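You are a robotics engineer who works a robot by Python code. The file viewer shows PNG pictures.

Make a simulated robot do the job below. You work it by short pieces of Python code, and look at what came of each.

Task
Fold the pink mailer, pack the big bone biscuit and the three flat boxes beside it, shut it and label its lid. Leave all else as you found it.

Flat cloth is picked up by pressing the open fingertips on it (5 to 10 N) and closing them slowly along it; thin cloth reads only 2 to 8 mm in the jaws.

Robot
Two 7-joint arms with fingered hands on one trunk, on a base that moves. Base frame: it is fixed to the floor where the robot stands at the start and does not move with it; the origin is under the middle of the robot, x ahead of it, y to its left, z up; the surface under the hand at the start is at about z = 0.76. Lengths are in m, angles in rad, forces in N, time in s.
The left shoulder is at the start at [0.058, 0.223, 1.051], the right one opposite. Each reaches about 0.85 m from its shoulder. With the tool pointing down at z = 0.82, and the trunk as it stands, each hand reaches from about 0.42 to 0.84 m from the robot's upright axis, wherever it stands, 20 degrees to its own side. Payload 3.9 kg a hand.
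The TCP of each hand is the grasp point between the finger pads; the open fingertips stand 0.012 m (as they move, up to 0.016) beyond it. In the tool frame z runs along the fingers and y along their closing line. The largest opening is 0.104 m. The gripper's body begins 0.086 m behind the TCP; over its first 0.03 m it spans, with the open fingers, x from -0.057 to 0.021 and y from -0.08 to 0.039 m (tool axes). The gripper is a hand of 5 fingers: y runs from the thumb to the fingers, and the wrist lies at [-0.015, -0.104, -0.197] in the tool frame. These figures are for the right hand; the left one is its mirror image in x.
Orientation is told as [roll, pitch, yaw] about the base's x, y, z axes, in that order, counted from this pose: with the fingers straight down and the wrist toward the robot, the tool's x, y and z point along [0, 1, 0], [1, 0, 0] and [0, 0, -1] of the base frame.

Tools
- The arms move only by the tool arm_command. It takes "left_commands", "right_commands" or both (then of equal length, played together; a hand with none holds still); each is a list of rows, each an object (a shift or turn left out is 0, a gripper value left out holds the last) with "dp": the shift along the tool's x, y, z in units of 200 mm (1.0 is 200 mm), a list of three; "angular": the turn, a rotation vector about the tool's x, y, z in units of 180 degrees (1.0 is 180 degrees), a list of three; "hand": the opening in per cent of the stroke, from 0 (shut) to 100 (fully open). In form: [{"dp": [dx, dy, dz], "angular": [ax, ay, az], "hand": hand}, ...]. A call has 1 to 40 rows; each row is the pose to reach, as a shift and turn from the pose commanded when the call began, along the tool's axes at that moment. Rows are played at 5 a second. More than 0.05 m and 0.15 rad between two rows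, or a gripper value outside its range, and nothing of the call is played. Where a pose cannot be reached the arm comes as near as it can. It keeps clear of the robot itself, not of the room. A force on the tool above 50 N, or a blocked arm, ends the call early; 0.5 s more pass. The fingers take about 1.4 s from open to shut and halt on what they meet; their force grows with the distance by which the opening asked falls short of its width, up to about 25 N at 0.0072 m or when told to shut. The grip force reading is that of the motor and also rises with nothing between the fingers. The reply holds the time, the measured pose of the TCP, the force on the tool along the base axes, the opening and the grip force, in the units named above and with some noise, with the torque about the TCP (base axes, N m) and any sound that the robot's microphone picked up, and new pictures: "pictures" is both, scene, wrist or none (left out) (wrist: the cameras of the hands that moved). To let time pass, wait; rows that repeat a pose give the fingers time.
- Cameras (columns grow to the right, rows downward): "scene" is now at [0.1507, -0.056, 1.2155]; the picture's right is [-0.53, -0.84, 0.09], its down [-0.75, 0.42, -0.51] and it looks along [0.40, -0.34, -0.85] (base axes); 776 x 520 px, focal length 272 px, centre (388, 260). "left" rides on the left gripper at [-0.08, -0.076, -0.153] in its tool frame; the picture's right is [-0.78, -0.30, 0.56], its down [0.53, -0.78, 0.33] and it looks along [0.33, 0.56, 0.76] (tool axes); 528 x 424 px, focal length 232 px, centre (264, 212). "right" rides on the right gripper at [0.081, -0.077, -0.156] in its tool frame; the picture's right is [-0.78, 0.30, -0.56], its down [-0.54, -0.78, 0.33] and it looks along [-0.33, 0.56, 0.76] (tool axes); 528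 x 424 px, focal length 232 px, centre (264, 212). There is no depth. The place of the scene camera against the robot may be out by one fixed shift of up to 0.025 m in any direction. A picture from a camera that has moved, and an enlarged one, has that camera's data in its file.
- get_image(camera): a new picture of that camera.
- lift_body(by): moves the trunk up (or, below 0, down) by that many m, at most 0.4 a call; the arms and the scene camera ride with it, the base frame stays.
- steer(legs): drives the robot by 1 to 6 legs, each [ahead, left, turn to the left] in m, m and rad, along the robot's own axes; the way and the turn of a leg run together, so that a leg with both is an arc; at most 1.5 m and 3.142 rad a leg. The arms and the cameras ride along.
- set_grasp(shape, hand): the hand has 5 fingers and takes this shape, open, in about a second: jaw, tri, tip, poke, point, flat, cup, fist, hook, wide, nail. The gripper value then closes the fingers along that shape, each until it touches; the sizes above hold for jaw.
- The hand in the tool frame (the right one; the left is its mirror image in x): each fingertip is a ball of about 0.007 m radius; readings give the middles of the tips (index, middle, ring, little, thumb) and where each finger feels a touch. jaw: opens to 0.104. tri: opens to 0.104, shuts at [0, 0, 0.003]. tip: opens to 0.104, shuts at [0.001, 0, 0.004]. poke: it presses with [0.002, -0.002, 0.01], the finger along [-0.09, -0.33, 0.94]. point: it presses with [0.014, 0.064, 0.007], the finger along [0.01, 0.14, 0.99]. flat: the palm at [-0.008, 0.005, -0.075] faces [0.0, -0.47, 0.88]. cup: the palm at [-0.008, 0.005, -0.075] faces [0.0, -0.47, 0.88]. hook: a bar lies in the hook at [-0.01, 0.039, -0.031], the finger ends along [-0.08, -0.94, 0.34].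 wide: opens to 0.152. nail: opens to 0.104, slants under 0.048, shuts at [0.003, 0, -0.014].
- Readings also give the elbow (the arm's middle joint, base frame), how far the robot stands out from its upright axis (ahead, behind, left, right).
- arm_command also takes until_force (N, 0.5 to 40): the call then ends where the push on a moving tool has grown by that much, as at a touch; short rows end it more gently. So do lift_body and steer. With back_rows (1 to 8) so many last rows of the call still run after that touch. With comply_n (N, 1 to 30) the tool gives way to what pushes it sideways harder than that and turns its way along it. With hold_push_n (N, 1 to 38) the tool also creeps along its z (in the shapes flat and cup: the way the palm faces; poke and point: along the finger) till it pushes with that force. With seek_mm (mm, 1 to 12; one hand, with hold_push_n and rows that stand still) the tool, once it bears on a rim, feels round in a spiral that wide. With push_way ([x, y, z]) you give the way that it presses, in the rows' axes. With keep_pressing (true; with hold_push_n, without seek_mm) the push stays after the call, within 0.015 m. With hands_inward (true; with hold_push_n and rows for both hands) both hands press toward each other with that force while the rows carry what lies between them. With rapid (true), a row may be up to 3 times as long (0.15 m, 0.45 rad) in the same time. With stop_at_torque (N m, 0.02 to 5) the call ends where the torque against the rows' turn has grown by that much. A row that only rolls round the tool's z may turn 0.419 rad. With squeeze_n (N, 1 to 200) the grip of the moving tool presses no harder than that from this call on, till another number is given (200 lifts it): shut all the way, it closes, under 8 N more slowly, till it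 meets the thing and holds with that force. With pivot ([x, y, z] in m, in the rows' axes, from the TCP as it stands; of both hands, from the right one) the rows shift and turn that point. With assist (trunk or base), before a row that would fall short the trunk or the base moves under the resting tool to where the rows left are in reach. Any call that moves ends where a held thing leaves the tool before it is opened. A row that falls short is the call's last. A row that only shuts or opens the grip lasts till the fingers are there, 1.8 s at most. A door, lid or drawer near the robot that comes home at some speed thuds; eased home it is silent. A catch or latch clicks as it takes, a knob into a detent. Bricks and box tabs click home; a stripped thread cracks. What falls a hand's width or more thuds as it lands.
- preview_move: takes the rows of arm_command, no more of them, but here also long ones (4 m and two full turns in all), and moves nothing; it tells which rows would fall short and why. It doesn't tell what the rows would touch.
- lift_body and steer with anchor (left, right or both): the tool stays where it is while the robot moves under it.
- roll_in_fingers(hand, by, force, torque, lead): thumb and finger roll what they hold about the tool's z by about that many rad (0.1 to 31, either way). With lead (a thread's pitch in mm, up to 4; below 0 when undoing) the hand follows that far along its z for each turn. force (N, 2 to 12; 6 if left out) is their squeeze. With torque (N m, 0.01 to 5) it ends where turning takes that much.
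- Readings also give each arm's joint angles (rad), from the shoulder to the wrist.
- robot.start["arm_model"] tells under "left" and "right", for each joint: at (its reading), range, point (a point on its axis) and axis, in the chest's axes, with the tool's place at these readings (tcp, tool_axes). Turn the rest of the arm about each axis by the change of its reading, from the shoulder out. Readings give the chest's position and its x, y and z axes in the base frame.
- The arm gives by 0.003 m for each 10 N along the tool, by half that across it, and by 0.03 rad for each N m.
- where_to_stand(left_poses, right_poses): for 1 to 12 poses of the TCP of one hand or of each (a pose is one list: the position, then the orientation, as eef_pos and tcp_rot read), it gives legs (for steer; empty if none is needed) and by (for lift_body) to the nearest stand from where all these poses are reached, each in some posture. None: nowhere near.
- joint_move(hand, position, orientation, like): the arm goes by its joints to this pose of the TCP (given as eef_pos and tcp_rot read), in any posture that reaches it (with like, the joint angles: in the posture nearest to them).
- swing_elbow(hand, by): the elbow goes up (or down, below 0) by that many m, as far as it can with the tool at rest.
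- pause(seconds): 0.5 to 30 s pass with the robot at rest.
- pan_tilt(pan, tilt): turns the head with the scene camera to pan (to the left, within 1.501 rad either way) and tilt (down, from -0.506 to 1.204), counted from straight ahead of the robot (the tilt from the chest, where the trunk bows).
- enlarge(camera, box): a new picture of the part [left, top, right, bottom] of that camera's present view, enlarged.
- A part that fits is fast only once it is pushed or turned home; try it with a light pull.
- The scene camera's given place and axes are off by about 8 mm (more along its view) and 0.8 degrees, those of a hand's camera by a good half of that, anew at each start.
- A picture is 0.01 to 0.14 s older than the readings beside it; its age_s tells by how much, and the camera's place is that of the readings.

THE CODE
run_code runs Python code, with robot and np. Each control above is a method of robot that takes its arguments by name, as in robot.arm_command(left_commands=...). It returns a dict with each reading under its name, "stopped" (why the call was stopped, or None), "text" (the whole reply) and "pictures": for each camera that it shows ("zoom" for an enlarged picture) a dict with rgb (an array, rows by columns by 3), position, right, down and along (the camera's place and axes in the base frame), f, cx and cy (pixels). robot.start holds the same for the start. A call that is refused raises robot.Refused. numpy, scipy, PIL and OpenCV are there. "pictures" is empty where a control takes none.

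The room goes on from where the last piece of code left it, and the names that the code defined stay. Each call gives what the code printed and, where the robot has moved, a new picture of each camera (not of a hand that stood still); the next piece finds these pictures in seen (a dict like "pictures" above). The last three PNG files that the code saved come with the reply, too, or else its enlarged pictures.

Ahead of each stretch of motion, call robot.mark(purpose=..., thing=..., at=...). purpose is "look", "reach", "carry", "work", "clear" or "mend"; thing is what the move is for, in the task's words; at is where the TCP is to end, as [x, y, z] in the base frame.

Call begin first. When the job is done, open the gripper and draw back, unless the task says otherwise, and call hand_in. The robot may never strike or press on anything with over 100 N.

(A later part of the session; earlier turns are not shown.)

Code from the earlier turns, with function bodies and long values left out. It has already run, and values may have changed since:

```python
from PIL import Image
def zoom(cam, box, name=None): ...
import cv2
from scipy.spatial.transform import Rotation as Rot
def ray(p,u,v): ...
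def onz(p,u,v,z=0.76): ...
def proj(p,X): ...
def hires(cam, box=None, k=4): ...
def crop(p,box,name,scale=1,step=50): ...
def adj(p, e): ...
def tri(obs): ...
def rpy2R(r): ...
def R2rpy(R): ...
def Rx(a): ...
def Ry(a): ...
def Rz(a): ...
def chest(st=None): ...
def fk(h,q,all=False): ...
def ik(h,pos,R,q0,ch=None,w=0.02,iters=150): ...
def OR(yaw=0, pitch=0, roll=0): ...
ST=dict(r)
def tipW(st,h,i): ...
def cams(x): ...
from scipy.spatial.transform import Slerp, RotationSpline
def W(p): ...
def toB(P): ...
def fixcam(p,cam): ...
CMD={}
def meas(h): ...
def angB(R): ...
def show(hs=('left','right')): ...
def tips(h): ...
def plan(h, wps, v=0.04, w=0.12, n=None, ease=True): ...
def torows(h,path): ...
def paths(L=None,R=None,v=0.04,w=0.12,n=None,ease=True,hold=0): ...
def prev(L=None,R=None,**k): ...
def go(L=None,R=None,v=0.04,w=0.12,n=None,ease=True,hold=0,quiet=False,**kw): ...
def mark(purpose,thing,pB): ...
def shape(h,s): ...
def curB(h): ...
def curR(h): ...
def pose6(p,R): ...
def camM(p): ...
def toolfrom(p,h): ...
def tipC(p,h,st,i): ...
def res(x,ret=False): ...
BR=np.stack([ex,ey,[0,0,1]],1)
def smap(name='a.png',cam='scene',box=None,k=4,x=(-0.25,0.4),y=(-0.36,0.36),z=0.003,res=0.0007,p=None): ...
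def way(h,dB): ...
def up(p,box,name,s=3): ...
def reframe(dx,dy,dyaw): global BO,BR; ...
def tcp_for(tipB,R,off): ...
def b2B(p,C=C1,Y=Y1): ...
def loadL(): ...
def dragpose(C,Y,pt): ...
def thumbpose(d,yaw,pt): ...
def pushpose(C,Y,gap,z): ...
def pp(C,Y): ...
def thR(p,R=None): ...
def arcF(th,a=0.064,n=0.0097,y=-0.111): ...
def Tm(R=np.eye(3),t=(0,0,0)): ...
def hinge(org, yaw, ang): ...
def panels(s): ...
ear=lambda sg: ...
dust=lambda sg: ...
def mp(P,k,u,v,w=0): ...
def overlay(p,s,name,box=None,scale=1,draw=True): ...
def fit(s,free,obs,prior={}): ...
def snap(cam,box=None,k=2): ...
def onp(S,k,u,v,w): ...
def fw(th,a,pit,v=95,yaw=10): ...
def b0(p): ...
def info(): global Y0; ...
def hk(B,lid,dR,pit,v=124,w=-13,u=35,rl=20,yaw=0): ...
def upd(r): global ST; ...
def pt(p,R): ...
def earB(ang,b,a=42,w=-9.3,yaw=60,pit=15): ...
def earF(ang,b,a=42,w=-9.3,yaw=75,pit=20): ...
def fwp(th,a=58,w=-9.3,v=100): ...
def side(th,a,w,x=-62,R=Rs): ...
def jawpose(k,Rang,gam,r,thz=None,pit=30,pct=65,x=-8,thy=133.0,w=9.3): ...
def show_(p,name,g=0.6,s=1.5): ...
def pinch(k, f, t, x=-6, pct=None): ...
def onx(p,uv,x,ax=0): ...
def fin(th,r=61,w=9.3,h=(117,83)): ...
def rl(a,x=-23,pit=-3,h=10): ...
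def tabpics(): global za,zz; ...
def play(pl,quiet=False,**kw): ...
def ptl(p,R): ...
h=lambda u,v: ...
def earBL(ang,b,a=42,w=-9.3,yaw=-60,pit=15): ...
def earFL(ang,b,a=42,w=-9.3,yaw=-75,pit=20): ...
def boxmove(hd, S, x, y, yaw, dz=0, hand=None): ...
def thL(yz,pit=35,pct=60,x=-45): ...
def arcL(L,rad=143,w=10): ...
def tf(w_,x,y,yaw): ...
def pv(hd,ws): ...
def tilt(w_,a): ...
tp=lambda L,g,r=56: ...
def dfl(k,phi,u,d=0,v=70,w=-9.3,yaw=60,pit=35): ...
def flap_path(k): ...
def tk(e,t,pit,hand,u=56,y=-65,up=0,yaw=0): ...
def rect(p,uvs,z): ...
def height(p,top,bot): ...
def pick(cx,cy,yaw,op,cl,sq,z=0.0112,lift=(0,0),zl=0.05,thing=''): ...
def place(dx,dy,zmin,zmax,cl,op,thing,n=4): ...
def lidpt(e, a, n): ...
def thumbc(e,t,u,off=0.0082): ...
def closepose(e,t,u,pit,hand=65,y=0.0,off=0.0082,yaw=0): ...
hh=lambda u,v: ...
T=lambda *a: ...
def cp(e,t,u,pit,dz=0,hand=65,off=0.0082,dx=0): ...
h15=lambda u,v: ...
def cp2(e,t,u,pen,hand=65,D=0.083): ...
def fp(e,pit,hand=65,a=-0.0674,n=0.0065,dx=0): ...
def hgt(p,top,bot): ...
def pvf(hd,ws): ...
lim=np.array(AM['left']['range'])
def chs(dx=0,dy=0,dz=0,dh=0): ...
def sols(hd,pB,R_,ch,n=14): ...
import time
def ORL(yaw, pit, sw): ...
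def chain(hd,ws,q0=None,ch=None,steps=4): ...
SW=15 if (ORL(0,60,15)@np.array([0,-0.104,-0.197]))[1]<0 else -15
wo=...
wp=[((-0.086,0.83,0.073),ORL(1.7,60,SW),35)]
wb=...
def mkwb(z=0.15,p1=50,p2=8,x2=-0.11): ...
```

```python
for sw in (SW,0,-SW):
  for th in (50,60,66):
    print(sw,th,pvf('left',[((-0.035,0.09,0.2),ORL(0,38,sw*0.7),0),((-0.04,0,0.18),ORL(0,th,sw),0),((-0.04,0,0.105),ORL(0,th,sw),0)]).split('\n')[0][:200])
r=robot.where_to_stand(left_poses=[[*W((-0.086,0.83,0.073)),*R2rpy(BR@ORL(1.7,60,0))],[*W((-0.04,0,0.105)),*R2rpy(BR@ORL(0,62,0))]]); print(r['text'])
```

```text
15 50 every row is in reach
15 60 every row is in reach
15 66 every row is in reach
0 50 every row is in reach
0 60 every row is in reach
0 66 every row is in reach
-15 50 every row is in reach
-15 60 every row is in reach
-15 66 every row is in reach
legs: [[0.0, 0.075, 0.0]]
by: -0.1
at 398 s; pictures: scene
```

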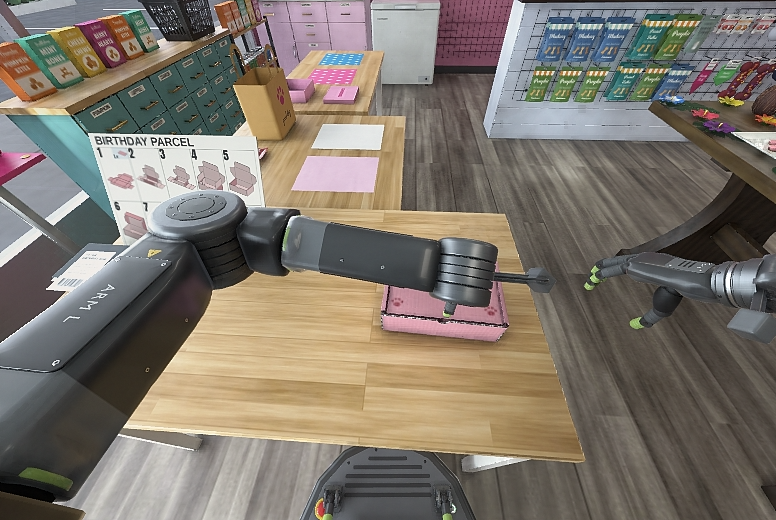

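```python
tail=[((-0.04,0.25,0.185),ORL(0,8,0),0),((-0.035,0.09,0.2),ORL(0,38,SW*0.7),0),((-0.04,0,0.18),ORL(0,60,SW),0),((-0.04,0,0.105),ORL(0,66,SW),0)]
lift=[((-0.095,0.83,0.13),ORL(1.7,60,SW),0)]
cands={
'A':[((-0.14,0.76,0.125),ORL(1.7,35,SW*0.7),0),((-0.11,0.64,0.125),ORL(1,5,SW*0.3),0),((-0.075,0.45,0.14),ORL(0,0,0),0)],
'B':[((-0.135,0.80,0.135),ORL(1.7,30,SW*0.7),0),((-0.11,0.68,0.13),ORL(1,0,0),0),((-0.075,0.45,0.14),ORL(0,0,0),0)],
'C':[((-0.12,0.80,0.15),ORL(1.7,35,0),0),((-0.10,0.68,0.135),ORL(1,0,0),0),((-0.07,0.45,0.14),ORL(0,-5,0),0)],
'D':[((-0.12,0.80,0.15),ORL(1.7,35,SW),0),((-0.10,0.68,0.135),ORL(1,0,SW),0),((-0.07,0.45,0.14),ORL(0,-5,SW),0)],
'E':[((-0.12,0.80,0.15),ORL(15,35,0),0),((-0.10,0.68,0.135),ORL(20,0,0),0),((-0.07,0.45,0.14),ORL(10,0,0),0)],
'F':[((-0.12,0.80,0.15),ORL(-10,35,0),0),((-0.10,0.68,0.135),ORL(-15,0,0),0),((-0.07,0.45,0.14),ORL(-10,0,0),0)],
'G':[((-0.10,0.76,0.14),ORL(1.7,58,SW),0),((-0.06,0.6,0.13),ORL(1,55,SW),0),((-0.03,0.42,0.14),ORL(0,50,SW),0)],
'H':[((-0.142,0.74,0.12),ORL(1.7,35,SW*0.7),0),((-0.11,0.64,0.12),ORL(1,10,SW*0.3),0),((-0.075,0.45,0.13),ORL(0,0,0),0)],
}
for k,c_ in cands.items():
    print(k,pvf('left',wo+wp+lift+c_+tail).split('\n')[0][:170])
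```

```text
A left hand would fall short: row 12, 13, 14 (row 12: joint 1, 2 at its end (1 is at the shoulder); short by 0.121 m and 0.419 rad; another posture of the arm reaches the l
B left hand would fall short: row 12, 13, 14 (row 12: joint 1, 2 at its end (1 is at the shoulder); short by 0.121 m and 0.419 rad; another posture of the arm reaches the l
C left hand would fall short: row 12, 13, 14 (row 12: joint 1, 2 at its end (1 is at the shoulder); short by 0.123 m and 0.419 rad; another posture of the arm reaches the l
D every row is in reach
E left hand would fall short: row 12, 13, 14 (row 12: joint 1, 2 at its end (1 is at the shoulder); short by 0.123 m and 0.419 rad; another posture of the arm reaches the l
F left hand would fall short: row 12, 13, 14 (row 12: joint 1, 2 at its end (1 is at the shoulder); short by 0.122 m and 0.419 rad; another posture of the arm reaches the l
G every row is in reach
H every row is in reach
at 398 s; pictures: scene
```

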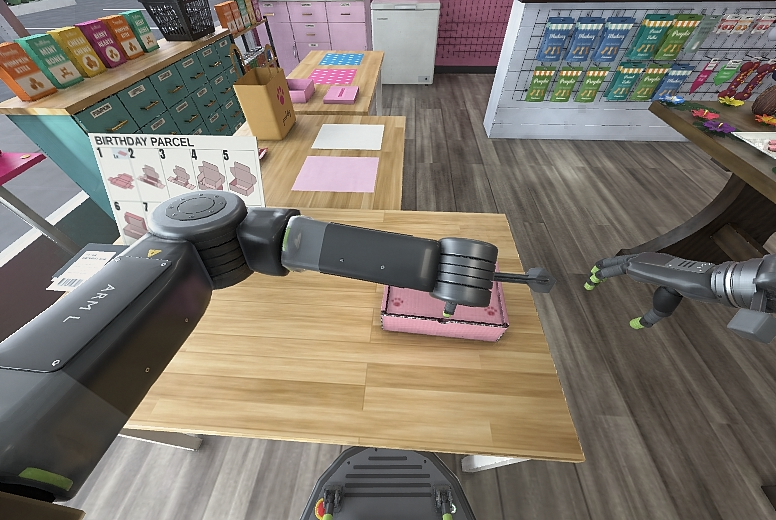

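```python
wo=[((-0.06,0.17,0.13),ORL(0,0,0),70),((-0.075,0.45,0.13),ORL(0,0,0),45),((-0.11,0.64,0.12),ORL(1,10,SW*0.3),38),((-0.148,0.74,0.102),ORL(1.7,35,SW*0.7),35),((-0.148,0.828,0.084),ORL(1.7,60,SW),35)]
mark('reach','label',wo[-1][0])
shape('left','tri')
pl=paths(L=wo); N=len(pl['left']); print(N)
t_=robot.preview_move(left_commands=torows('left',pl['left'][:40]))['text'].split('\n')[0]; print(t_)
if 'short' not in t_ and N<=40:
    r=play(pl); print(tips('left'))
pa=snap('scene',[0,225,165,335]); Image.fromarray(pa['rgb']).save('a.png')
pl_=snap('left',None,2); Image.fromarray(pl_['rgb']).save('b.png')
```

```text
left tri None [[-9.0, 57.0, 4.0], [9.0, 58.0, 4.0], [25.0, -7.0, -53.0], [36.0, -9.0, -57.0], [0.0, -58.0, 1.0]] 0.1011
29
every row is in reach
t 405.8 stopped: None
left B [-153.7  829.1   88.2] ypr [ 1.3 59.7 15.5] err [-5.7  1.1  4.2] F [ 0.5 -0.2  0. ] gap 0.0368 ff 0.2 q [ 2.97  2.33 -2.55  0.99  2.8  -0.78 -2.14] elb [-0.53  0.54  0.17]
  > left joints allow a turn about the tool's z of: [0.0, -1.222]
[[-134.1  821.7  107.8]
 [-140.7  839.2  109.2]
 [-209.1  837.   112.3]
 [-218.3  847.2  116.5]
 [-164.5  829.4   64.1]]
at 406 s; pictures: scene, left, a.png, b.png
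```

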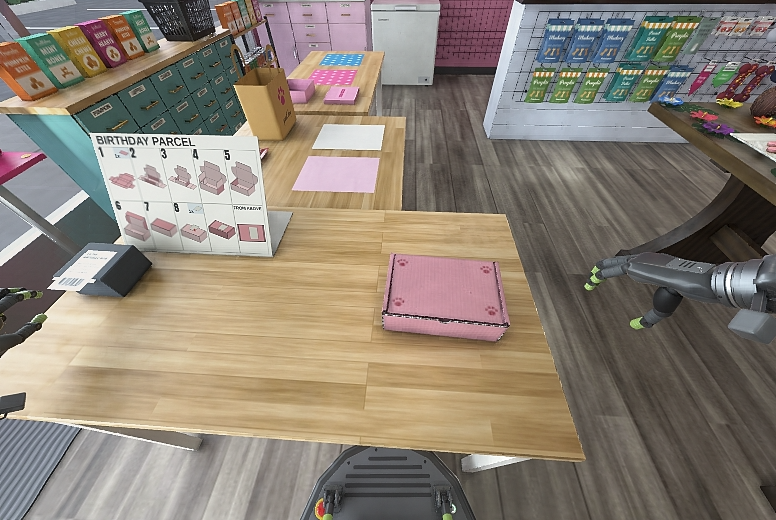

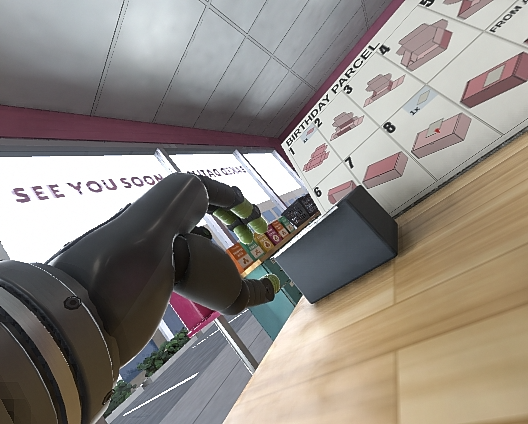

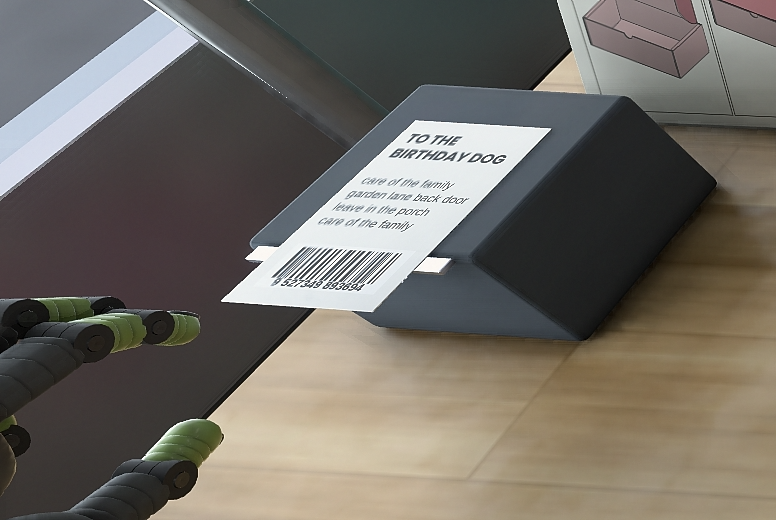

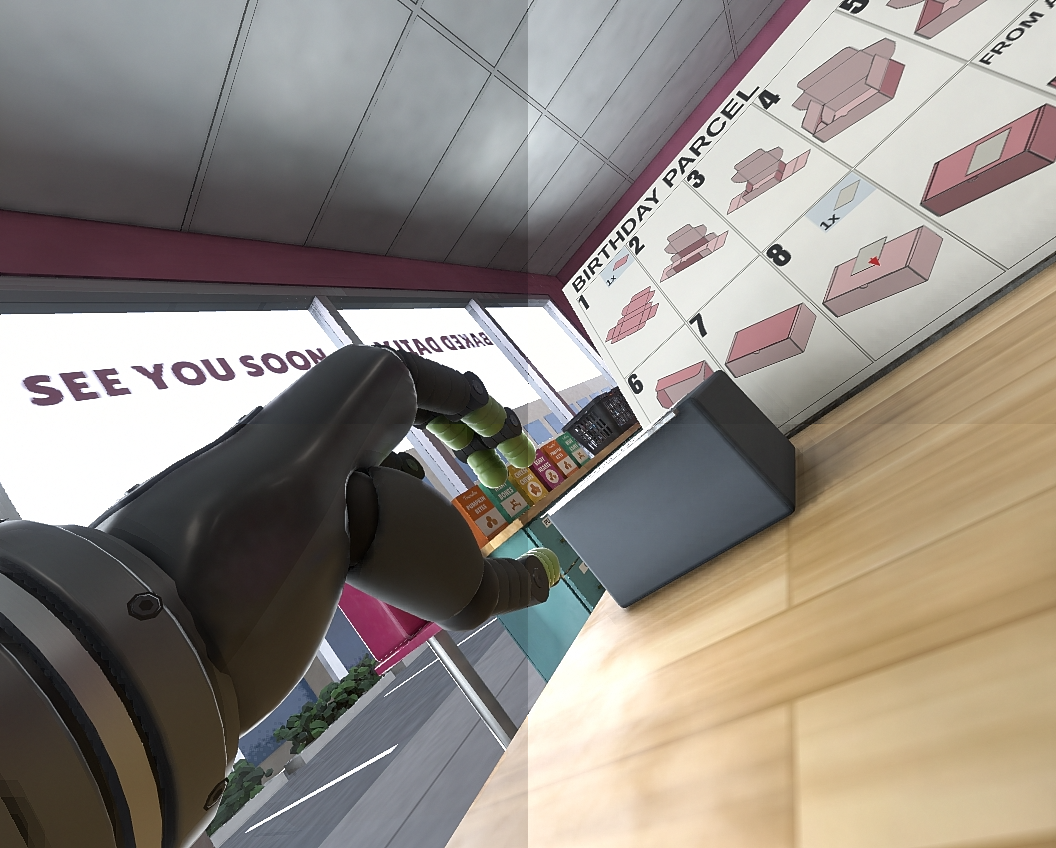

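```python
pb=snap('left',[255,175,410,315]); Image.fromarray(cv2.resize(pb['rgb'],None,fx=2,fy=2,interpolation=cv2.INTER_CUBIC)).save('b.png')
pP2=pa
print(1000*toB(pb['position']))
rect(pP2,[(416,120),(551,128),(376,311),(221,301)],72)
for nm,uv in [('bar FL',(245,258)),('bar FR',(442,270)),('lab NL',(221,301)),('lab NR',(376,311)),('lab FL',(416,120)),('lab FR',(551,128))]:
    print(nm,np.round(1000*toB(onz(pP2,*uv,0.832)),1))
print('thumb px',proj(pP2,tipW(ST,'left',4)),'index px',proj(pP2,tipW(ST,'left',0)), 'in left',2*proj(pb,tipW(ST,'left',4)),2*proj(pb,tipW(ST,'left',0)))
pLid=snap('scene',[370,240,525,350]); Image.fromarray(pLid['rgb']).save('a.png')
print(ST['left_fingertips'])
```

```text
[-304.0712  694.5592   80.3343]
c [-41.1 830.7] a 76.8 -88.2 b 114.7 -178.0
bar FL [-75.9 879.   72. ]
bar FR [-72.3 778.   72. ]
lab NL [-99.7 867.6  72. ]
lab NR [-97.  789.8  72. ]
lab FL [ 15.1 870.6  72. ]
lab FR [ 17.4 794.9  72. ]
thumb px [180.7133 441.0723] index px [162.5406 329.6684] in left [122.9289 667.5723] [ 69.6436 311.5897]
[[-0.0094, 0.0267, 0.0046], [0.0093, 0.0248, 0.0034], [0.0248, -0.007, -0.0552], [0.0374, -0.0079, -0.0619], [-0.0002, -0.0262, 0.0029]]
at 406 s; pictures: b.png, a.png
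```

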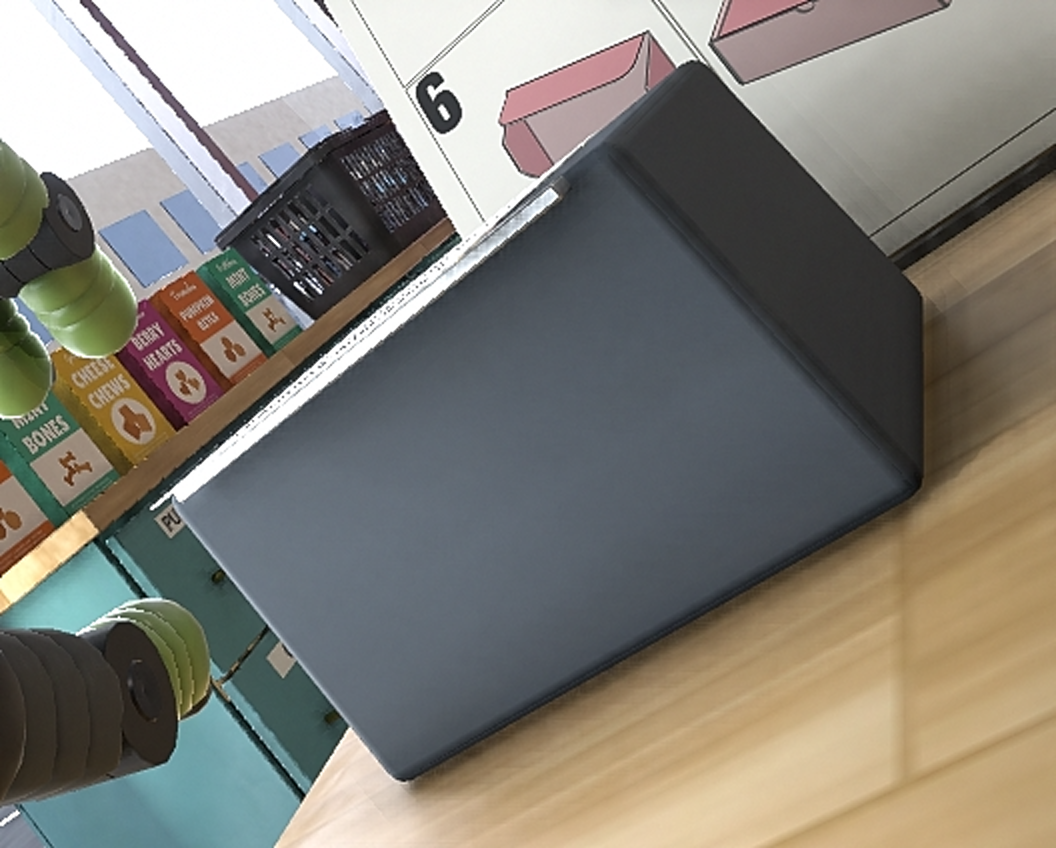

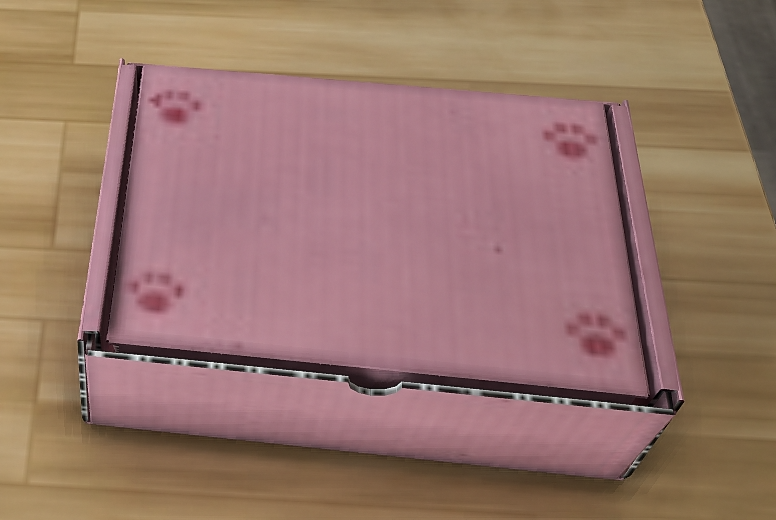

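```python
print('NL',T((pP2,(221,301)),(pb,hh(151,508))),'NR',T((pP2,(376,311)),(pb,hh(462,238))),'FR',T((pP2,(551,128)),(pb,hh(598,133))))
print('bar FR',T((pP2,(442,270)),(pb,hh(553,187))),'printer bot FR',T((pP2,(588,340)),(pb,hh(921,490))),'bot FL',T((pP2,(377,326)),(pb,hh(405,782))))
rect(pLid,[(142,65),(605,104),(648,397),(106,343)],80)
CMD['left']=meas('left')
wp=[((-0.125,0.829,0.076),ORL(1.8,60,SW),35),((-0.087,0.830,0.073),ORL(1.8,60,SW),35)]
print(pvf('left',wp)[:300])
for k,c_ in cands.items():
    print(k,pvf('left',wp+lift+c_+tail).split('\n')[0][:170])
```

```text
NL [-102.2  859.7   76.8] NR [-100.4  780.5   78.4] FR [ 14.1 788.1  76.2]
bar FR [-74.  773.6  75. ] printer bot FR [-65.1 765.4   1.5] bot FL [-69.9 880.2   3. ]
c [-4.   1.4] a 225.1 -90.3 b 157.9 179.2
left hand would fall short: row 1, 2 (row 1: joint 1, 3, 5 at its end (1 is at the shoulder); short by 0.029 m and 0.0 rad; another posture of the arm reaches the last pose; with assist the robot looks for a place from which the rows are in reach)
left fingertips at the last pose, as now bent (base 
A left hand would fall short: row 1, 2, 3 (row 1: joint 1, 3, 5 at its end (1 is at the shoulder); short by 0.029 m and 0.0 rad; another posture of the arm reaches the last
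B left hand would fall short: row 1, 2, 3, 4, 9, 10 (row 1: joint 1, 3, 5 at its end (1 is at the shoulder); short by 0.029 m and 0.0 rad; another posture of the arm reache
C left hand would fall short: row 1, 2, 3, 4, 9, 10 (row 1: joint 1, 3, 5 at its end (1 is at the shoulder); short by 0.029 m and 0.0 rad; another posture of the arm reache
D left hand would fall short: row 1, 2, 3, 9, 10 (row 1: joint 1, 3, 5 at its end (1 is at the shoulder); short by 0.029 m and 0.0 rad; another posture of the arm reaches t
E left hand would fall short: row 1, 2, 3, 4, 9, 10 (row 1: joint 1, 3, 5 at its end (1 is at the shoulder); short by 0.029 m and 0.0 rad; another posture of the arm reache
F left hand would fall short: row 1, 2, 3, 4, 5, 6 (row 1: joint 1, 3, 5 at its end (1 is at the shoulder); short by 0.029 m and 0.0 rad; another posture of the arm reaches
G left hand would fall short: row 1, 2, 3, 5, 6, 7, 8, 9, 10 (row 1: joint 1, 3, 5 at its end (1 is at the shoulder); short by 0.029 m and 0.0 rad; another posture of the a
H left hand would fall short: row 1, 2, 3, 6, 7, 8, 9, 10 (row 1: joint 1, 3, 5 at its end (1 is at the shoulder); short by 0.029 m and 0.0 rad; another posture of the arm
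at 406 s; pictures: scene
```

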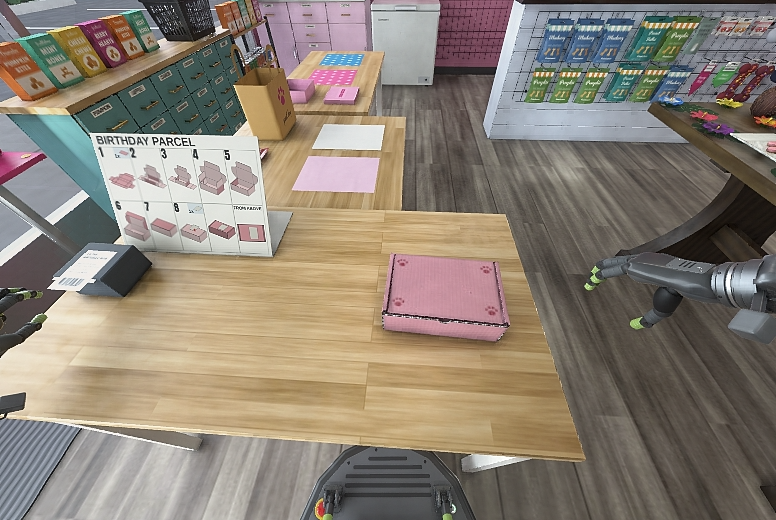

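```python
def fkB(hd,q,ch=None):
    cp_,cR=ch or chest(); p,R_,P,A=fk(hd,q,True)
    return toB(cp_+cR@p),BR.T@cR@R_,np.array([toB(cp_+cR@x) for x in P])
KEY=np.array([[-0.009,0.033,0.011],[0.009,0.033,0.011],[0,-0.033,0.01],[-0.08,-0.076,-0.153],[0.05,0.04,-0.06],[0,-0.08,-0.1],[0.015,-0.104,-0.197]])
def jpath(q0,q1,n=11,pr=True):
    out=[]
    for u in np.linspace(0,1,n):
        p,R_,P=fkB('left',q0+u*(q1-q0)); K=p+KEY@R_.T; out.append((p,K,P))
        if pr: print('%.1f'%u,'tcp',np.round(1000*p),'tips z',np.round(1000*K[:3,2]),'xmax',round(1000*K[:,0].max()),'cam',np.round(1000*K[3]),'wr',np.round(1000*K[6]),'elb',np.round(1000*P[3]))
    return out
qn=np.array(ST['left_joint angles']); print(np.round(1000*fkB('left',qn)[0],1))
pre=np.array([-0.155,0.822,0.09])
for q0 in ([0.67,1.39,-1.71,0.93,1.55,1.21,0.31],[0.3,1.3,-0.9,1.0,0.8,1.1,0.5],[1.0,1.4,-2.2,0.95,2.0,1.3,0.2]):
    q1,ep,er,P=ik('left',W(pre),BR@ORL(1.8,60,SW),q0,None,w=0.0); print(np.round(q1,2),ep,er); jpath(qn,q1)
```

```text
[-153.4  830.3   85. ]
[ 0.66  1.47 -1.71  1.06  1.57  1.22  0.24] 3.6821932062951477e-16 1.0118951289420433e-15
0.0 tcp [-153.  830.   85.] tips z [107. 109.  52.] xmax -125 cam [-298.  709.   83.] wr [-372.  787.   93.] elb [-532.  541.  168.]
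0.1 tcp [-233.  888.   53.] tips z [68. 70. 23.] xmax -200 cam [-347.  745.   98.] wr [-431.  810.  122.] elb [-573.  555.  202.]
0.2 tcp [-306.  942.   56.] tips z [64. 67. 29.] xmax -272 cam [-378.  781.  122.] wr [-467.  829.  161.] elb [-599.  568.  243.]
0.3 tcp [-358.  990.   86.] tips z [91. 97. 62.] xmax -326 cam [-391.  815.  149.] wr [-482.  843.  200.] elb [-610.  581.  286.]
0.4 tcp [-379. 1026.  133.] tips z [138. 145. 108.] xmax -349 cam [-386.  842.  175.] wr [-477.  852.  233.] elb [-607.  594.  325.]
0.5 tcp [-365. 1046.  180.] tips z [188. 196. 154.] xmax -336 cam [-365.  858.  194.] wr [-456.  856.  253.] elb [-592.  605.  356.]
0.6 tcp [-322. 1046.  211.] tips z [223. 232. 184.] xmax -293 cam [-333.  858.  201.] wr [-427.  854.  254.] elb [-568.  615.  377.]
0.7 tcp [-263. 1023.  217.] tips z [232. 241. 188.] xmax -233 cam [-300.  840.  191.] wr [-397.  846.  237.] elb [-541.  622.  384.]
0.8 tcp [-205.  975.  194.] tips z [212. 220. 164.] xmax -174 cam [-277.  803.  164.] wr [-375.  830.  202.] elb [-514.  627.  379.]
0.9 tcp [-165.  906.  148.] tips z [168. 173. 116.] xmax -135 cam [-275.  754.  127.] wr [-365.  808.  154.] elb [-492.  628.  363.]
1.0 tcp [-155.  822.   90.] tips z [112. 114.  57.] xmax -127 cam [-299.  701.   88.] wr [-374.  779.   97.] elb [-479.  626.  337.]
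[-0.06  1.44 -0.83  1.06  1.41  1.12  0.25] 2.7194799110210365e-16 5.018794507103243e-16
0.0 tcp [-153.  830.   85.] tips z [107. 109.  52.] xmax -125 cam [-298.  709.   83.] wr [-372.  787.   93.] elb [-532.  541.  168.]
0.1 tcp [-262.  905.   67.] tips z [81. 84. 37.] xmax -229 cam [-371.  757.  109.] wr [-456.  818.  136.] elb [-586.  555.  210.]
0.2 tcp [-351.  970.   98.] tips z [106. 111.  72.] xmax -317 cam [-414.  801.  154.] wr [-504.  842.  198.] elb [-618.  568.  263.]
0.3 tcp [-397. 1021.  161.] tips z [166. 174. 137.] xmax -365 cam [-424.  839.  204.] wr [-513.  858.  262.] elb [-626.  582.  317.]
0.4 tcp [-394. 1053.  232.] tips z [238. 247. 207.] xmax -363 cam [-401.  865.  248.] wr [-490.  867.  311.] elb [-614.  596.  363.]
0.5 tcp [-347. 1063.  284.] tips z [293. 304. 258.] xmax -316 cam [-356.  875.  272.] wr [-445.  869.  334.] elb [-587.  608.  395.]
0.6 tcp [-275. 1049.  301.] tips z [314. 324. 275.] xmax -243 cam [-302.  865.  269.] wr [-395.  863.  325.] elb [-554.  618.  409.]
0.7 tcp [-202. 1013.  280.] tips z [295. 305. 252.] xmax -170 cam [-258.  837.  239.] wr [-354.  849.  288.] elb [-522.  625.  404.]
0.8 tcp [-150.  958.  226.] tips z [244. 252. 196.] xmax -118 cam [-238.  795.  190.] wr [-332.  830.  230.] elb [-500.  629.  384.]
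0.9 tcp [-132.  892.  157.] tips z [177. 183. 125.] xmax -103 cam [-251.  747.  135.] wr [-338.  806.  162.] elb [-492.  628.  354.]
1.0 tcp [-155.  822.   90.] tips z [112. 114.  57.] xmax -127 cam [-299.  701.   88.] wr [-374.  779.   97.] elb [-501.  623.  324.]
[ 1.09  1.45 -2.23  1.06  1.66  1.27  0.25] 2.5438405243138006e-16 2.19553953787763e-16
0.0 tcp [-153.  830.   85.] tips z [107. 109.  52.] xmax -125 cam [-298.  709.   83.] wr [-372.  787.   93.] elb [-532.  541.  168.]
0.1 tcp [-214.  878.   48.] tips z [63. 65. 18.] xmax -181 cam [-332.  738.   95.] wr [-414.  806.  116.] elb [-565.  556.  199.]
0.2 tcp [-275.  925.   38.] tips z [46. 49. 12.] xmax -241 cam [-354.  769.  109.] wr [-442.  821.  144.] elb [-586.  570.  235.]
0.3 tcp [-323.  968.   52.] tips z [57. 61. 28.] xmax -291 cam [-363.  798.  124.] wr [-454.  832.  172.] elb [-596.  583.  271.]
0.4 tcp [-350. 1004.   84.] tips z [89. 95. 60.] xmax -319 cam [-361.  824.  140.] wr [-453.  840.  195.] elb [-594.  595.  306.]
0.5 tcp [-348. 1027.  123.] tips z [130. 138.  97.] xmax -319 cam [-349.  841.  153.] wr [-441.  843.  209.] elb [-582.  606.  335.]
0.6 tcp [-320. 1032.  155.] tips z [166. 175. 128.] xmax -290 cam [-328.  843.  160.] wr [-423.  842.  211.] elb [-563.  615.  356.]
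0.7 tcp [-272. 1014.  171.] tips z [186. 194. 142.] xmax -242 cam [-304.  829.  156.] wr [-402.  835.  200.] elb [-538.  622.  368.]
0.8 tcp [-219.  972.  164.] tips z [181. 189. 133.] xmax -188 cam [-285.  797.  141.] wr [-384.  822.  176.] elb [-512.  627.  370.]
0.9 tcp [-175.  906.  134.] tips z [154. 159. 102.] xmax -146 cam [-282.  752.  116.] wr [-374.  804.  141.] elb [-487.  629.  361.]
1.0 tcp [-155.  822.   90.] tips z [112. 114.  57.] xmax -127 cam [-299.  701.   88.] wr [-374.  779.   97.] elb [-465.  627.  343.]
at 406 s; pictures: none, as the robot has not moved
```

```python
from scipy.optimize import minimize
CH=chest()
def boxdist(K,lo,hi): return np.linalg.norm(np.maximum(0,np.maximum(np.array(lo)-K,K-np.array(hi))),axis=1).min()
def segd(p,a,b):
    d=b-a; u=np.clip((p-a)@d/max(d@d,1e-9),0,1); return np.linalg.norm(p-a-u*d)
def legcost(q0,q1,n=9):
    Ps=[];c=0
    for u in np.linspace(0,1,n):
        p,R_,P=fkB('left',q0+u*(q1-q0),CH); K=p+KEY@R_.T; Ps.append(p)
        if 0<u:
            c+=30*max(0,0.052-K[:3,2].min())+30*max(0,0.085-K[3:,2].min())+30*max(0,0.03-boxdist(K,(-0.102,0.76,0),(0.05,0.89,0.08)))+30*max(0,K[:,0].max()-0.03)+10*max(0,p[1]-0.98)
    Ps=np.array(Ps); c+=30*max(0,max(segd(p,Ps[0],Ps[-1]) for p in Ps)-0.17)
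    return c,np.linalg.norm(np.diff(Ps,axis=0),axis=1).sum()
qpre=ik('left',W(pre),BR@ORL(1.8,60,SW),[0.5,1.4,-1.4,1.0,1.4,1.15,0.25],None,w=0.0)[0]; print(np.round(qpre,2))
def cost(q):
    c1,l1=legcost(qn,q); c2,l2=legcost(q,qpre); return c1+c2+l1+l2+0.02*(np.abs(q-qn).max()+np.abs(q-qpre).max())
best=[]
t0=time.time()
for q0 in ([1.31,1.72,-1.57,1.84,1.34,-0.44,0.15],(qn+qpre)/2+np.array([0,0,0,0.6,0,0,0]),[1.8,1.7,-2.0,1.5,2.0,0.1,-0.6]):
    o=minimize(cost,np.array(q0,float),method='Powell',bounds=[(a+0.1,b-0.1) for a,b in lim],options=dict(maxfev=900,xtol=0.02,ftol=0.005)); best.append((o.fun,o.x)); print(round(o.fun,3),np.round(o.x,2),legcost(qn,o.x),legcost(o.x,qpre),round(time.time()-t0,1))
qm=min(best,key=lambda b:b[0])[1]; jpath(qn,qm,7); print(); jpath(qm,qpre,7);
```

```text
[ 0.42  1.47 -1.42  1.06  1.52  1.19  0.24]
0.858 [ 2.38  1.94 -2.21  1.54  1.28 -0.71 -0.61] (0, np.float64(0.09621121609501819)) (np.float64(0.47957222964905355), np.float64(0.2128211209363708)) 5.9
0.94 [ 1.69  1.88 -2.01  1.62  2.37 -0.11 -1.06] (0, np.float64(0.20035960207558393)) (np.float64(0.47957222964905355), np.float64(0.20815288957363845)) 8.9
0.91 [ 1.74  1.8  -2.01  1.51  1.98 -0.38 -0.3 ] (0, np.float64(0.1853367646252811)) (np.float64(0.47957222964905355), np.float64(0.17645767453512404)) 10.8
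0.0 tcp [-153.  830.   85.] tips z [107. 109.  52.] xmax -125 cam [-298.  709.   83.] wr [-372.  787.   93.] elb [-532.  541.  168.]
0.2 tcp [-161.  820.   91.] tips z [108. 111.  60.] xmax -130 cam [-314.  713.  115.] wr [-378.  798.  137.] elb [-550.  553.  189.]
0.3 tcp [-171.  815.   96.] tips z [106. 110.  67.] xmax -138 cam [-322.  714.  146.] wr [-377.  801.  181.] elb [-563.  564.  211.]
0.5 tcp [-180.  815.  102.] tips z [106. 111.  78.] xmax -146 cam [-321.  713.  176.] wr [-368.  798.  222.] elb [-573.  575.  234.]
0.7 tcp [-186.  819.  114.] tips z [112. 117.  94.] xmax -152 cam [-311.  708.  201.] wr [-352.  789.  260.] elb [-577.  585.  258.]
0.8 tcp [-186.  825.  131.] tips z [125. 132. 115.] xmax -151 cam [-294.  699.  222.] wr [-332.  772.  292.] elb [-578.  594.  282.]
1.0 tcp [-177.  827.  156.] tips z [146. 155. 142.] xmax -142 cam [-272.  687.  238.] wr [-309.  750.  318.] elb [-574.  602.  304.]

0.0 tcp [-177.  827.  156.] tips z [146. 155. 142.] xmax -142 cam [-272.  687.  238.] wr [-309.  750.  318.] elb [-574.  602.  304.]
0.2 tcp [-172.  865.  166.] tips z [162. 171. 149.] xmax -136 cam [-263.  713.  229.] wr [-316.  768.  306.] elb [-573.  610.  342.]
0.3 tcp [-153.  885.  174.] tips z [175. 184. 153.] xmax -117 cam [-250.  729.  217.] wr [-315.  780.  287.] elb [-557.  618.  371.]
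0.5 tcp [-130.  887.  170.] tips z [177. 185. 145.] xmax -95 cam [-237.  734.  197.] wr [-311.  787.  256.] elb [-532.  624.  384.]
0.7 tcp [-115.  873.  152.] tips z [164. 171. 123.] xmax -82 cam [-236.  728.  166.] wr [-314.  789.  211.] elb [-507.  628.  380.]
0.8 tcp [-121.  849.  122.] tips z [140. 144.  91.] xmax -90 cam [-255.  716.  128.] wr [-333.  786.  155.] elb [-490.  629.  361.]
1.0 tcp [-155.  822.   90.] tips z [112. 114.  57.] xmax -127 cam [-299.  701.   88.] wr [-374.  779.   97.] elb [-486.  626.  334.]
at 406 s; pictures: none, as the robot has not moved
```

```python
def legcost(q0,q1,n=9):
    Ps=[];c=0
    for u in np.linspace(0,1,n):
        p,R_,P=fkB('left',q0+u*(q1-q0),CH); K=p+KEY@R_.T; Ps.append(p)
        if 0<u:
            c+=30*max(0,0.056-K[:3,2].min())+30*max(0,0.09-K[3:,2].min())+30*max(0,(0.04 if u>0.2 else 0.025)-boxdist(K,(-0.102,0.76,0),(0.05,0.89,0.08)))
    Ps=np.array(Ps); c+=30*max(0,max(segd(p,Ps[0],Ps[-1]) for p in Ps)-0.15)
    return c,np.linalg.norm(np.diff(Ps,axis=0),axis=1).sum()
pre=np.array([-0.18,0.822,0.105])
qpre=ik('left',W(pre),BR@ORL(1.8,58,SW),[0.42,1.47,-1.42,1.06,1.52,1.19,0.24],None,w=0.0)[0]; print(np.round(qpre,2))
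o=minimize(cost,qm,method='Powell',bounds=[(a+0.1,b-0.1) for a,b in lim],options=dict(maxfev=1500,xtol=0.02,ftol=0.003)); qm2=o.x
print(np.round(qm2,2),legcost(qn,qm2),legcost(qm2,qpre)); jpath(qn,qm2,7); print(); jpath(qm2,qpre,9);
# the carry by joints
ql=ik('left',W((-0.10,0.822,0.15)),BR@ORL(1.8,60,SW),qpre,None,w=0.0)[0]
qp=ik('left',W((-0.04,0,0.19)),BR@ORL(0,60,SW),[0.6,0.02,-1.31,1.77,1.92,1.4,-1.82],None,w=0.0)[0]; print(np.round(ql,2),np.round(qp,2)); jpath(ql,qp,9);
```

```text
[ 0.38  1.56 -1.44  1.16  1.55  1.21  0.24]
[ 2.52  1.88 -2.3   1.56  1.21 -0.85 -0.58] (0, np.float64(0.1069994288206776)) (np.float64(0.04972732126256235), np.float64(0.15089856839498772))
0.0 tcp [-153.  830.   85.] tips z [107. 109.  52.] xmax -125 cam [-298.  709.   83.] wr [-372.  787.   93.] elb [-532.  541.  168.]
0.2 tcp [-150.  812.   98.] tips z [115. 118.  67.] xmax -120 cam [-308.  711.  120.] wr [-369.  798.  142.] elb [-545.  555.  190.]
0.3 tcp [-153.  800.  105.] tips z [116. 119.  77.] xmax -120 cam [-311.  710.  155.] wr [-359.  801.  190.] elb [-553.  569.  213.]
0.5 tcp [-158.  795.  111.] tips z [115. 119.  88.] xmax -123 cam [-306.  706.  188.] wr [-344.  795.  235.] elb [-558.  581.  236.]
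0.7 tcp [-163.  797.  122.] tips z [119. 124. 103.] xmax -127 cam [-293.  698.  216.] wr [-324.  782.  276.] elb [-560.  592.  260.]
0.8 tcp [-164.  804.  140.] tips z [131. 138. 126.] xmax -128 cam [-273.  686.  239.] wr [-301.  762.  311.] elb [-557.  602.  284.]
1.0 tcp [-156.  810.  167.] tips z [155. 164. 157.] xmax -119 cam [-249.  672.  256.] wr [-276.  735.  340.] elb [-551.  610.  307.]

0.0 tcp [-156.  810.  167.] tips z [155. 164. 157.] xmax -119 cam [-249.  672.  256.] wr [-276.  735.  340.] elb [-551.  610.  307.]
0.1 tcp [-155.  834.  161.] tips z [152. 161. 147.] xmax -120 cam [-247.  689.  238.] wr [-288.  748.  318.] elb [-559.  613.  331.]
0.2 tcp [-150.  852.  157.] tips z [153. 162. 140.] xmax -115 cam [-245.  702.  222.] wr [-297.  760.  298.] elb [-559.  616.  353.]
0.4 tcp [-143.  863.  154.] tips z [154. 163. 133.] xmax -107 cam [-243.  712.  206.] wr [-305.  768.  275.] elb [-551.  619.  371.]
0.5 tcp [-136.  866.  149.] tips z [153. 161. 125.] xmax -100 cam [-244.  717.  190.] wr [-313.  775.  250.] elb [-539.  622.  383.]
0.6 tcp [-132.  862.  140.] tips z [149. 156. 113.] xmax -98 cam [-250.  717.  171.] wr [-324.  779.  220.] elb [-525.  625.  387.]
0.8 tcp [-137.  852.  129.] tips z [142. 148.  99.] xmax -103 cam [-263.  714.  150.] wr [-340.  781.  187.] elb [-512.  627.  384.]
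0.9 tcp [-152.  838.  116.] tips z [134. 138.  85.] xmax -121 cam [-288.  708.  128.] wr [-364.  780.  153.] elb [-503.  628.  376.]
1.0 tcp [-180.  822.  105.] tips z [126. 129.  72.] xmax -151 cam [-324.  701.  108.] wr [-399.  779.  120.] elb [-499.  628.  363.]
[ 0.54  1.54 -1.29  1.16  1.44  0.96  0.22] [ 0.53 -0.16 -1.37  1.73  1.89  1.58 -2.09]
0.0 tcp [-100.  822.  150.] tips z [172. 174. 117.] xmax -72 cam [-244.  701.  148.] wr [-319.  779.  157.] elb [-489.  628.  358.]
0.1 tcp [-44. 717.  79.] tips z [103. 105.  46.] xmax -18 cam [-196.  607.   66.] wr [-265.  690.   73.] elb [-456.  618.  297.]
0.2 tcp [ -1. 601.  35.] tips z [60. 62.  1.] xmax 23 cam [-157.  497.   10.] wr [-223.  583.   14.] elb [-424.  594.  241.]
0.4 tcp [ 26. 482.  15.] tips z [ 41.  44. -19.] xmax 49 cam [-127.  377.  -18.] wr [-194.  463.  -17.] elb [-394.  556.  190.]
0.5 tcp [ 39. 365.  18.] tips z [ 45.  47. -16.] xmax 61 cam [-111.  256.  -18.] wr [-180.  340.  -21.] elb [-367.  507.  149.]
0.6 tcp [ 37. 255.  40.] tips z [67. 69.  6.] xmax 60 cam [-109.  140.    6.] wr [-180.  222.    3.] elb [-344.  449.  118.]
0.8 tcp [ 23. 156.  78.] tips z [104. 106.  44.] xmax 47 cam [-121.   37.   52.] wr [-195.  116.   50.] elb [-327.  384.   99.]
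0.9 tcp [ -4.  70. 129.] tips z [153. 155.  95.] xmax 22 cam [-148.  -50.  114.] wr [-223.   28.  117.] elb [-316.  315.   94.]
1.0 tcp [-40.   0. 190.] tips z [212. 214. 157.] xmax -12 cam [-188. -117.  188.] wr [-260.  -36.  197.] elb [-312.  246.  101.]
at 406 s; pictures: none, as the robot has not moved
```

```python
def jmove(hd,q):
    cp_,cR=chest(); p,R_=fk(hd,q); r=upd(robot.joint_move(hand=hd,position=[float(x) for x in cp_+cR@p],orientation=[float(x) for x in R2rpy(cR@R_)],like=[float(x) for x in q])); CMD[hd]=meas(hd); show((hd,)); return r
mark('mend','label',pre)
r=jmove('left',qm2)
q_=np.array(ST['left_joint angles']); print(np.round(q_-qm2,2), legcost(q_,qpre))
if not r['stopped'] and legcost(q_,qpre)[0]<0.4:
    r=jmove('left',qpre)
print(tips('left'))
pa=snap('scene',[0,225,165,335]); Image.fromarray(pa['rgb']).save('a.png')
pb=snap('left',[225,175,410,335]); Image.fromarray(cv2.resize(pb['rgb'],None,fx=2,fy=2,interpolation=cv2.INTER_CUBIC)).save('b.png')
```

```text
t 408.9 stopped: None
left B [-155.7  810.1  167.3] ypr [-5.1  2.9 29.7] err [0. 0. 0.] F [-0.6 -0.2  0.1] gap 0.0368 ff 0.0 q [ 2.38  1.85 -2.23  1.55  1.27 -0.8  -0.57] elb [-0.55  0.61  0.32]
[-0.14 -0.04  0.07 -0.01  0.06  0.05  0.01] (np.float64(0.04972732126255777), np.float64(0.14365468759976674))
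t 413.3 stopped: None
left B [-180.7  822.1  105. ] ypr [ 1.8 58.  15. ] err [0. 0. 0.] F [ 1.  -0.  -0.4] gap 0.0368 ff 0.0 q [ 1.16  1.57 -2.22  1.15  1.55  1.21  0.25] elb [-0.5   0.63  0.36]
[[-160.5  814.8  124. ]
 [-167.1  832.4  125.6]
 [-235.3  830.   130.7]
 [-244.4  840.1  135.1]
 [-192.1  822.3   81.3]]
at 413 s; pictures: scene, left, a.png, b.png
```

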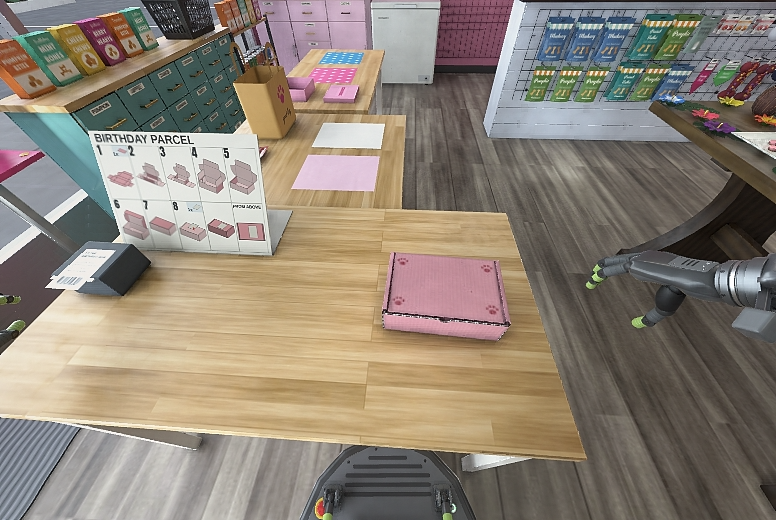

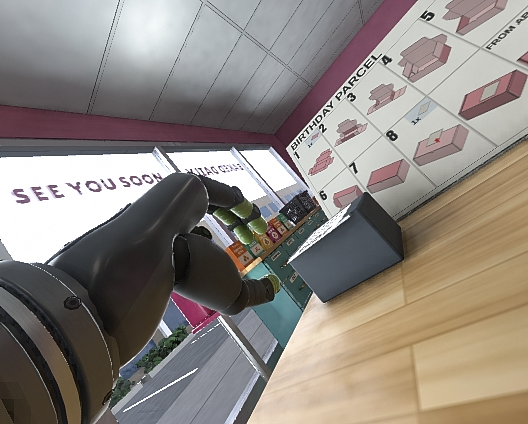

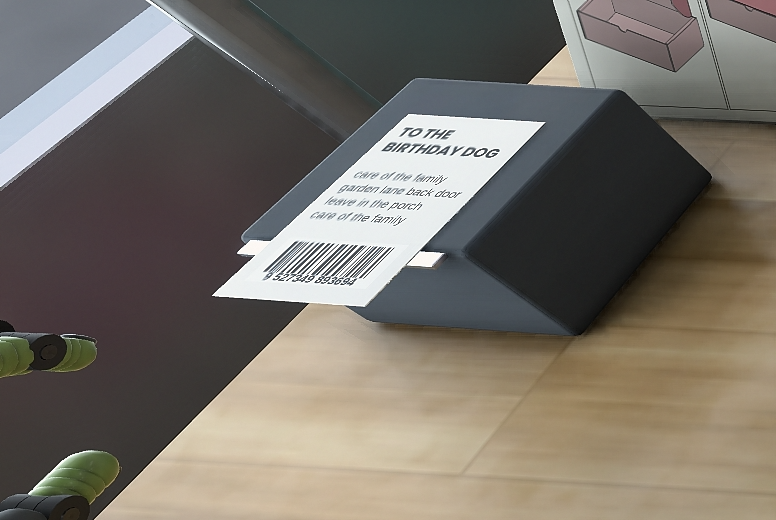

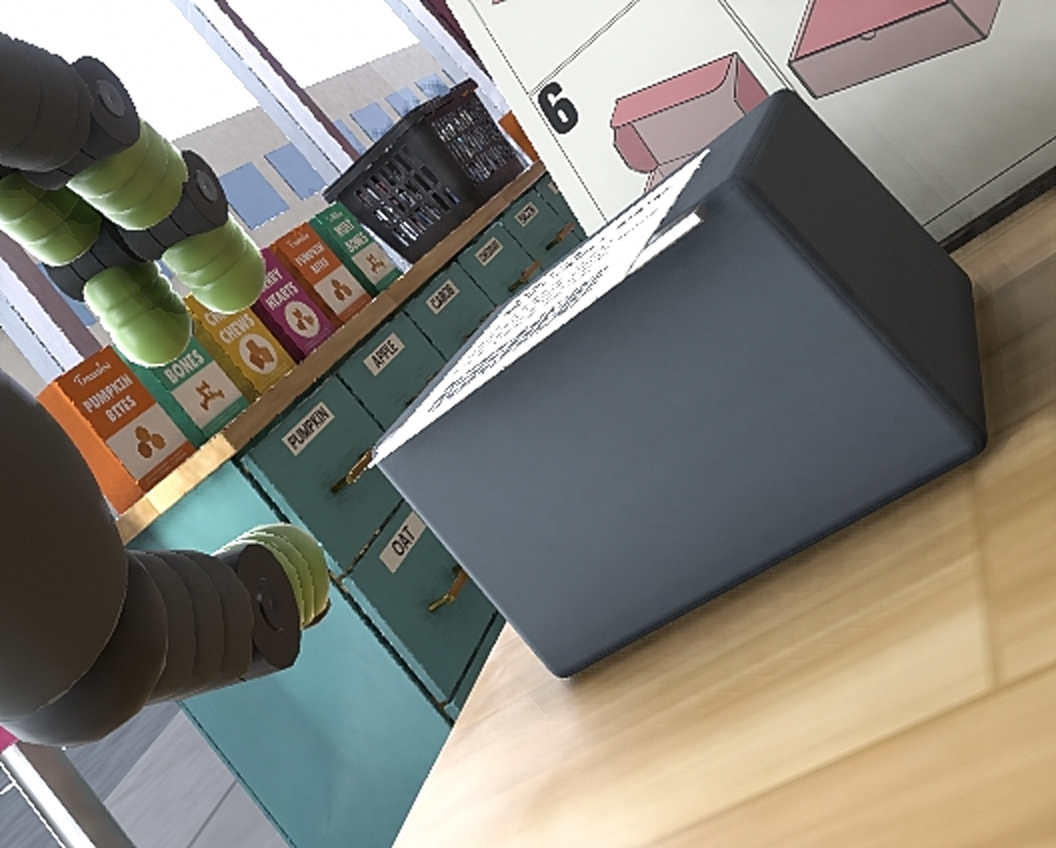

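```python
print('NL',T((pa,(213,296)),(pb,hh(368,467))),'NR',T((pa,(366,306)),(pb,hh(624,280))),'FR',T((pa,(545,122)),(pb,hh(709,150))))
wp=[((-0.135,0.8215,0.082),ORL(1.8,60,SW),30),((-0.089,0.8215,0.0772),ORL(1.8,60,SW),28)]
lift=[((-0.097,0.8215,0.135),ORL(1.8,60,SW),0)]
G=[((-0.10,0.74,0.16),ORL(1.7,60,SW),0),((-0.06,0.6,0.16),ORL(1,60,SW),0),((-0.025,0.42,0.17),ORL(0,60,SW),0),((-0.02,0.25,0.185),ORL(0,60,SW),0),((-0.035,0.09,0.195),ORL(0,60,SW),0),((-0.04,0,0.19),ORL(0,60,SW),0),((-0.04,0,0.105),ORL(0,66,SW),0)]
print(pvf('left',wp+lift+G).split('\n')[0][:300])
pl=paths(L=wp,v=0.018); t_=robot.preview_move(left_commands=torows('left',pl['left']))['text'].split('\n')[0]; print(t_)
if 'short' not in t_:
    mark('reach','label',wp[-1][0])
    r=play(pl); print(tips('left'))
pa=snap('scene',[20,235,160,329]); Image.fromarray(pa['rgb']).save('a.png')
pb=snap('left',[195,175,380,335]); Image.fromarray(cv2.resize(pb['rgb'],None,fx=2,fy=2,interpolation=cv2.INTER_CUBIC)).save('b.png')
```

```text
NL [-102.2  860.4   76.6] NR [-99.2 785.5  75.8] FR [ 14.3 788.8  76.1]
every row is in reach
every row is in reach
t 415.4 stopped: None
left B [-87.3 821.6  77.8] ypr [ 1.9 60.  14.7] err [1.7 0.1 0.6] F [-0.  -0.1 -0.1] gap 0.0296 ff 0.0 q [ 1.01  1.29 -2.07  0.88  1.66  1.17  0.28] elb [-0.42  0.62  0.31]
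  > left joints allow a turn about the tool's z of: [4.189, -1.396]
[[ -70.9  815.1   93.5]
 [ -74.9  831.7   95.9]
 [-143.6  829.   101.3]
 [-152.   839.9  105.7]
 [ -95.5  821.7   57.7]]
at 415 s; pictures: scene, left, a.png, b.png
```

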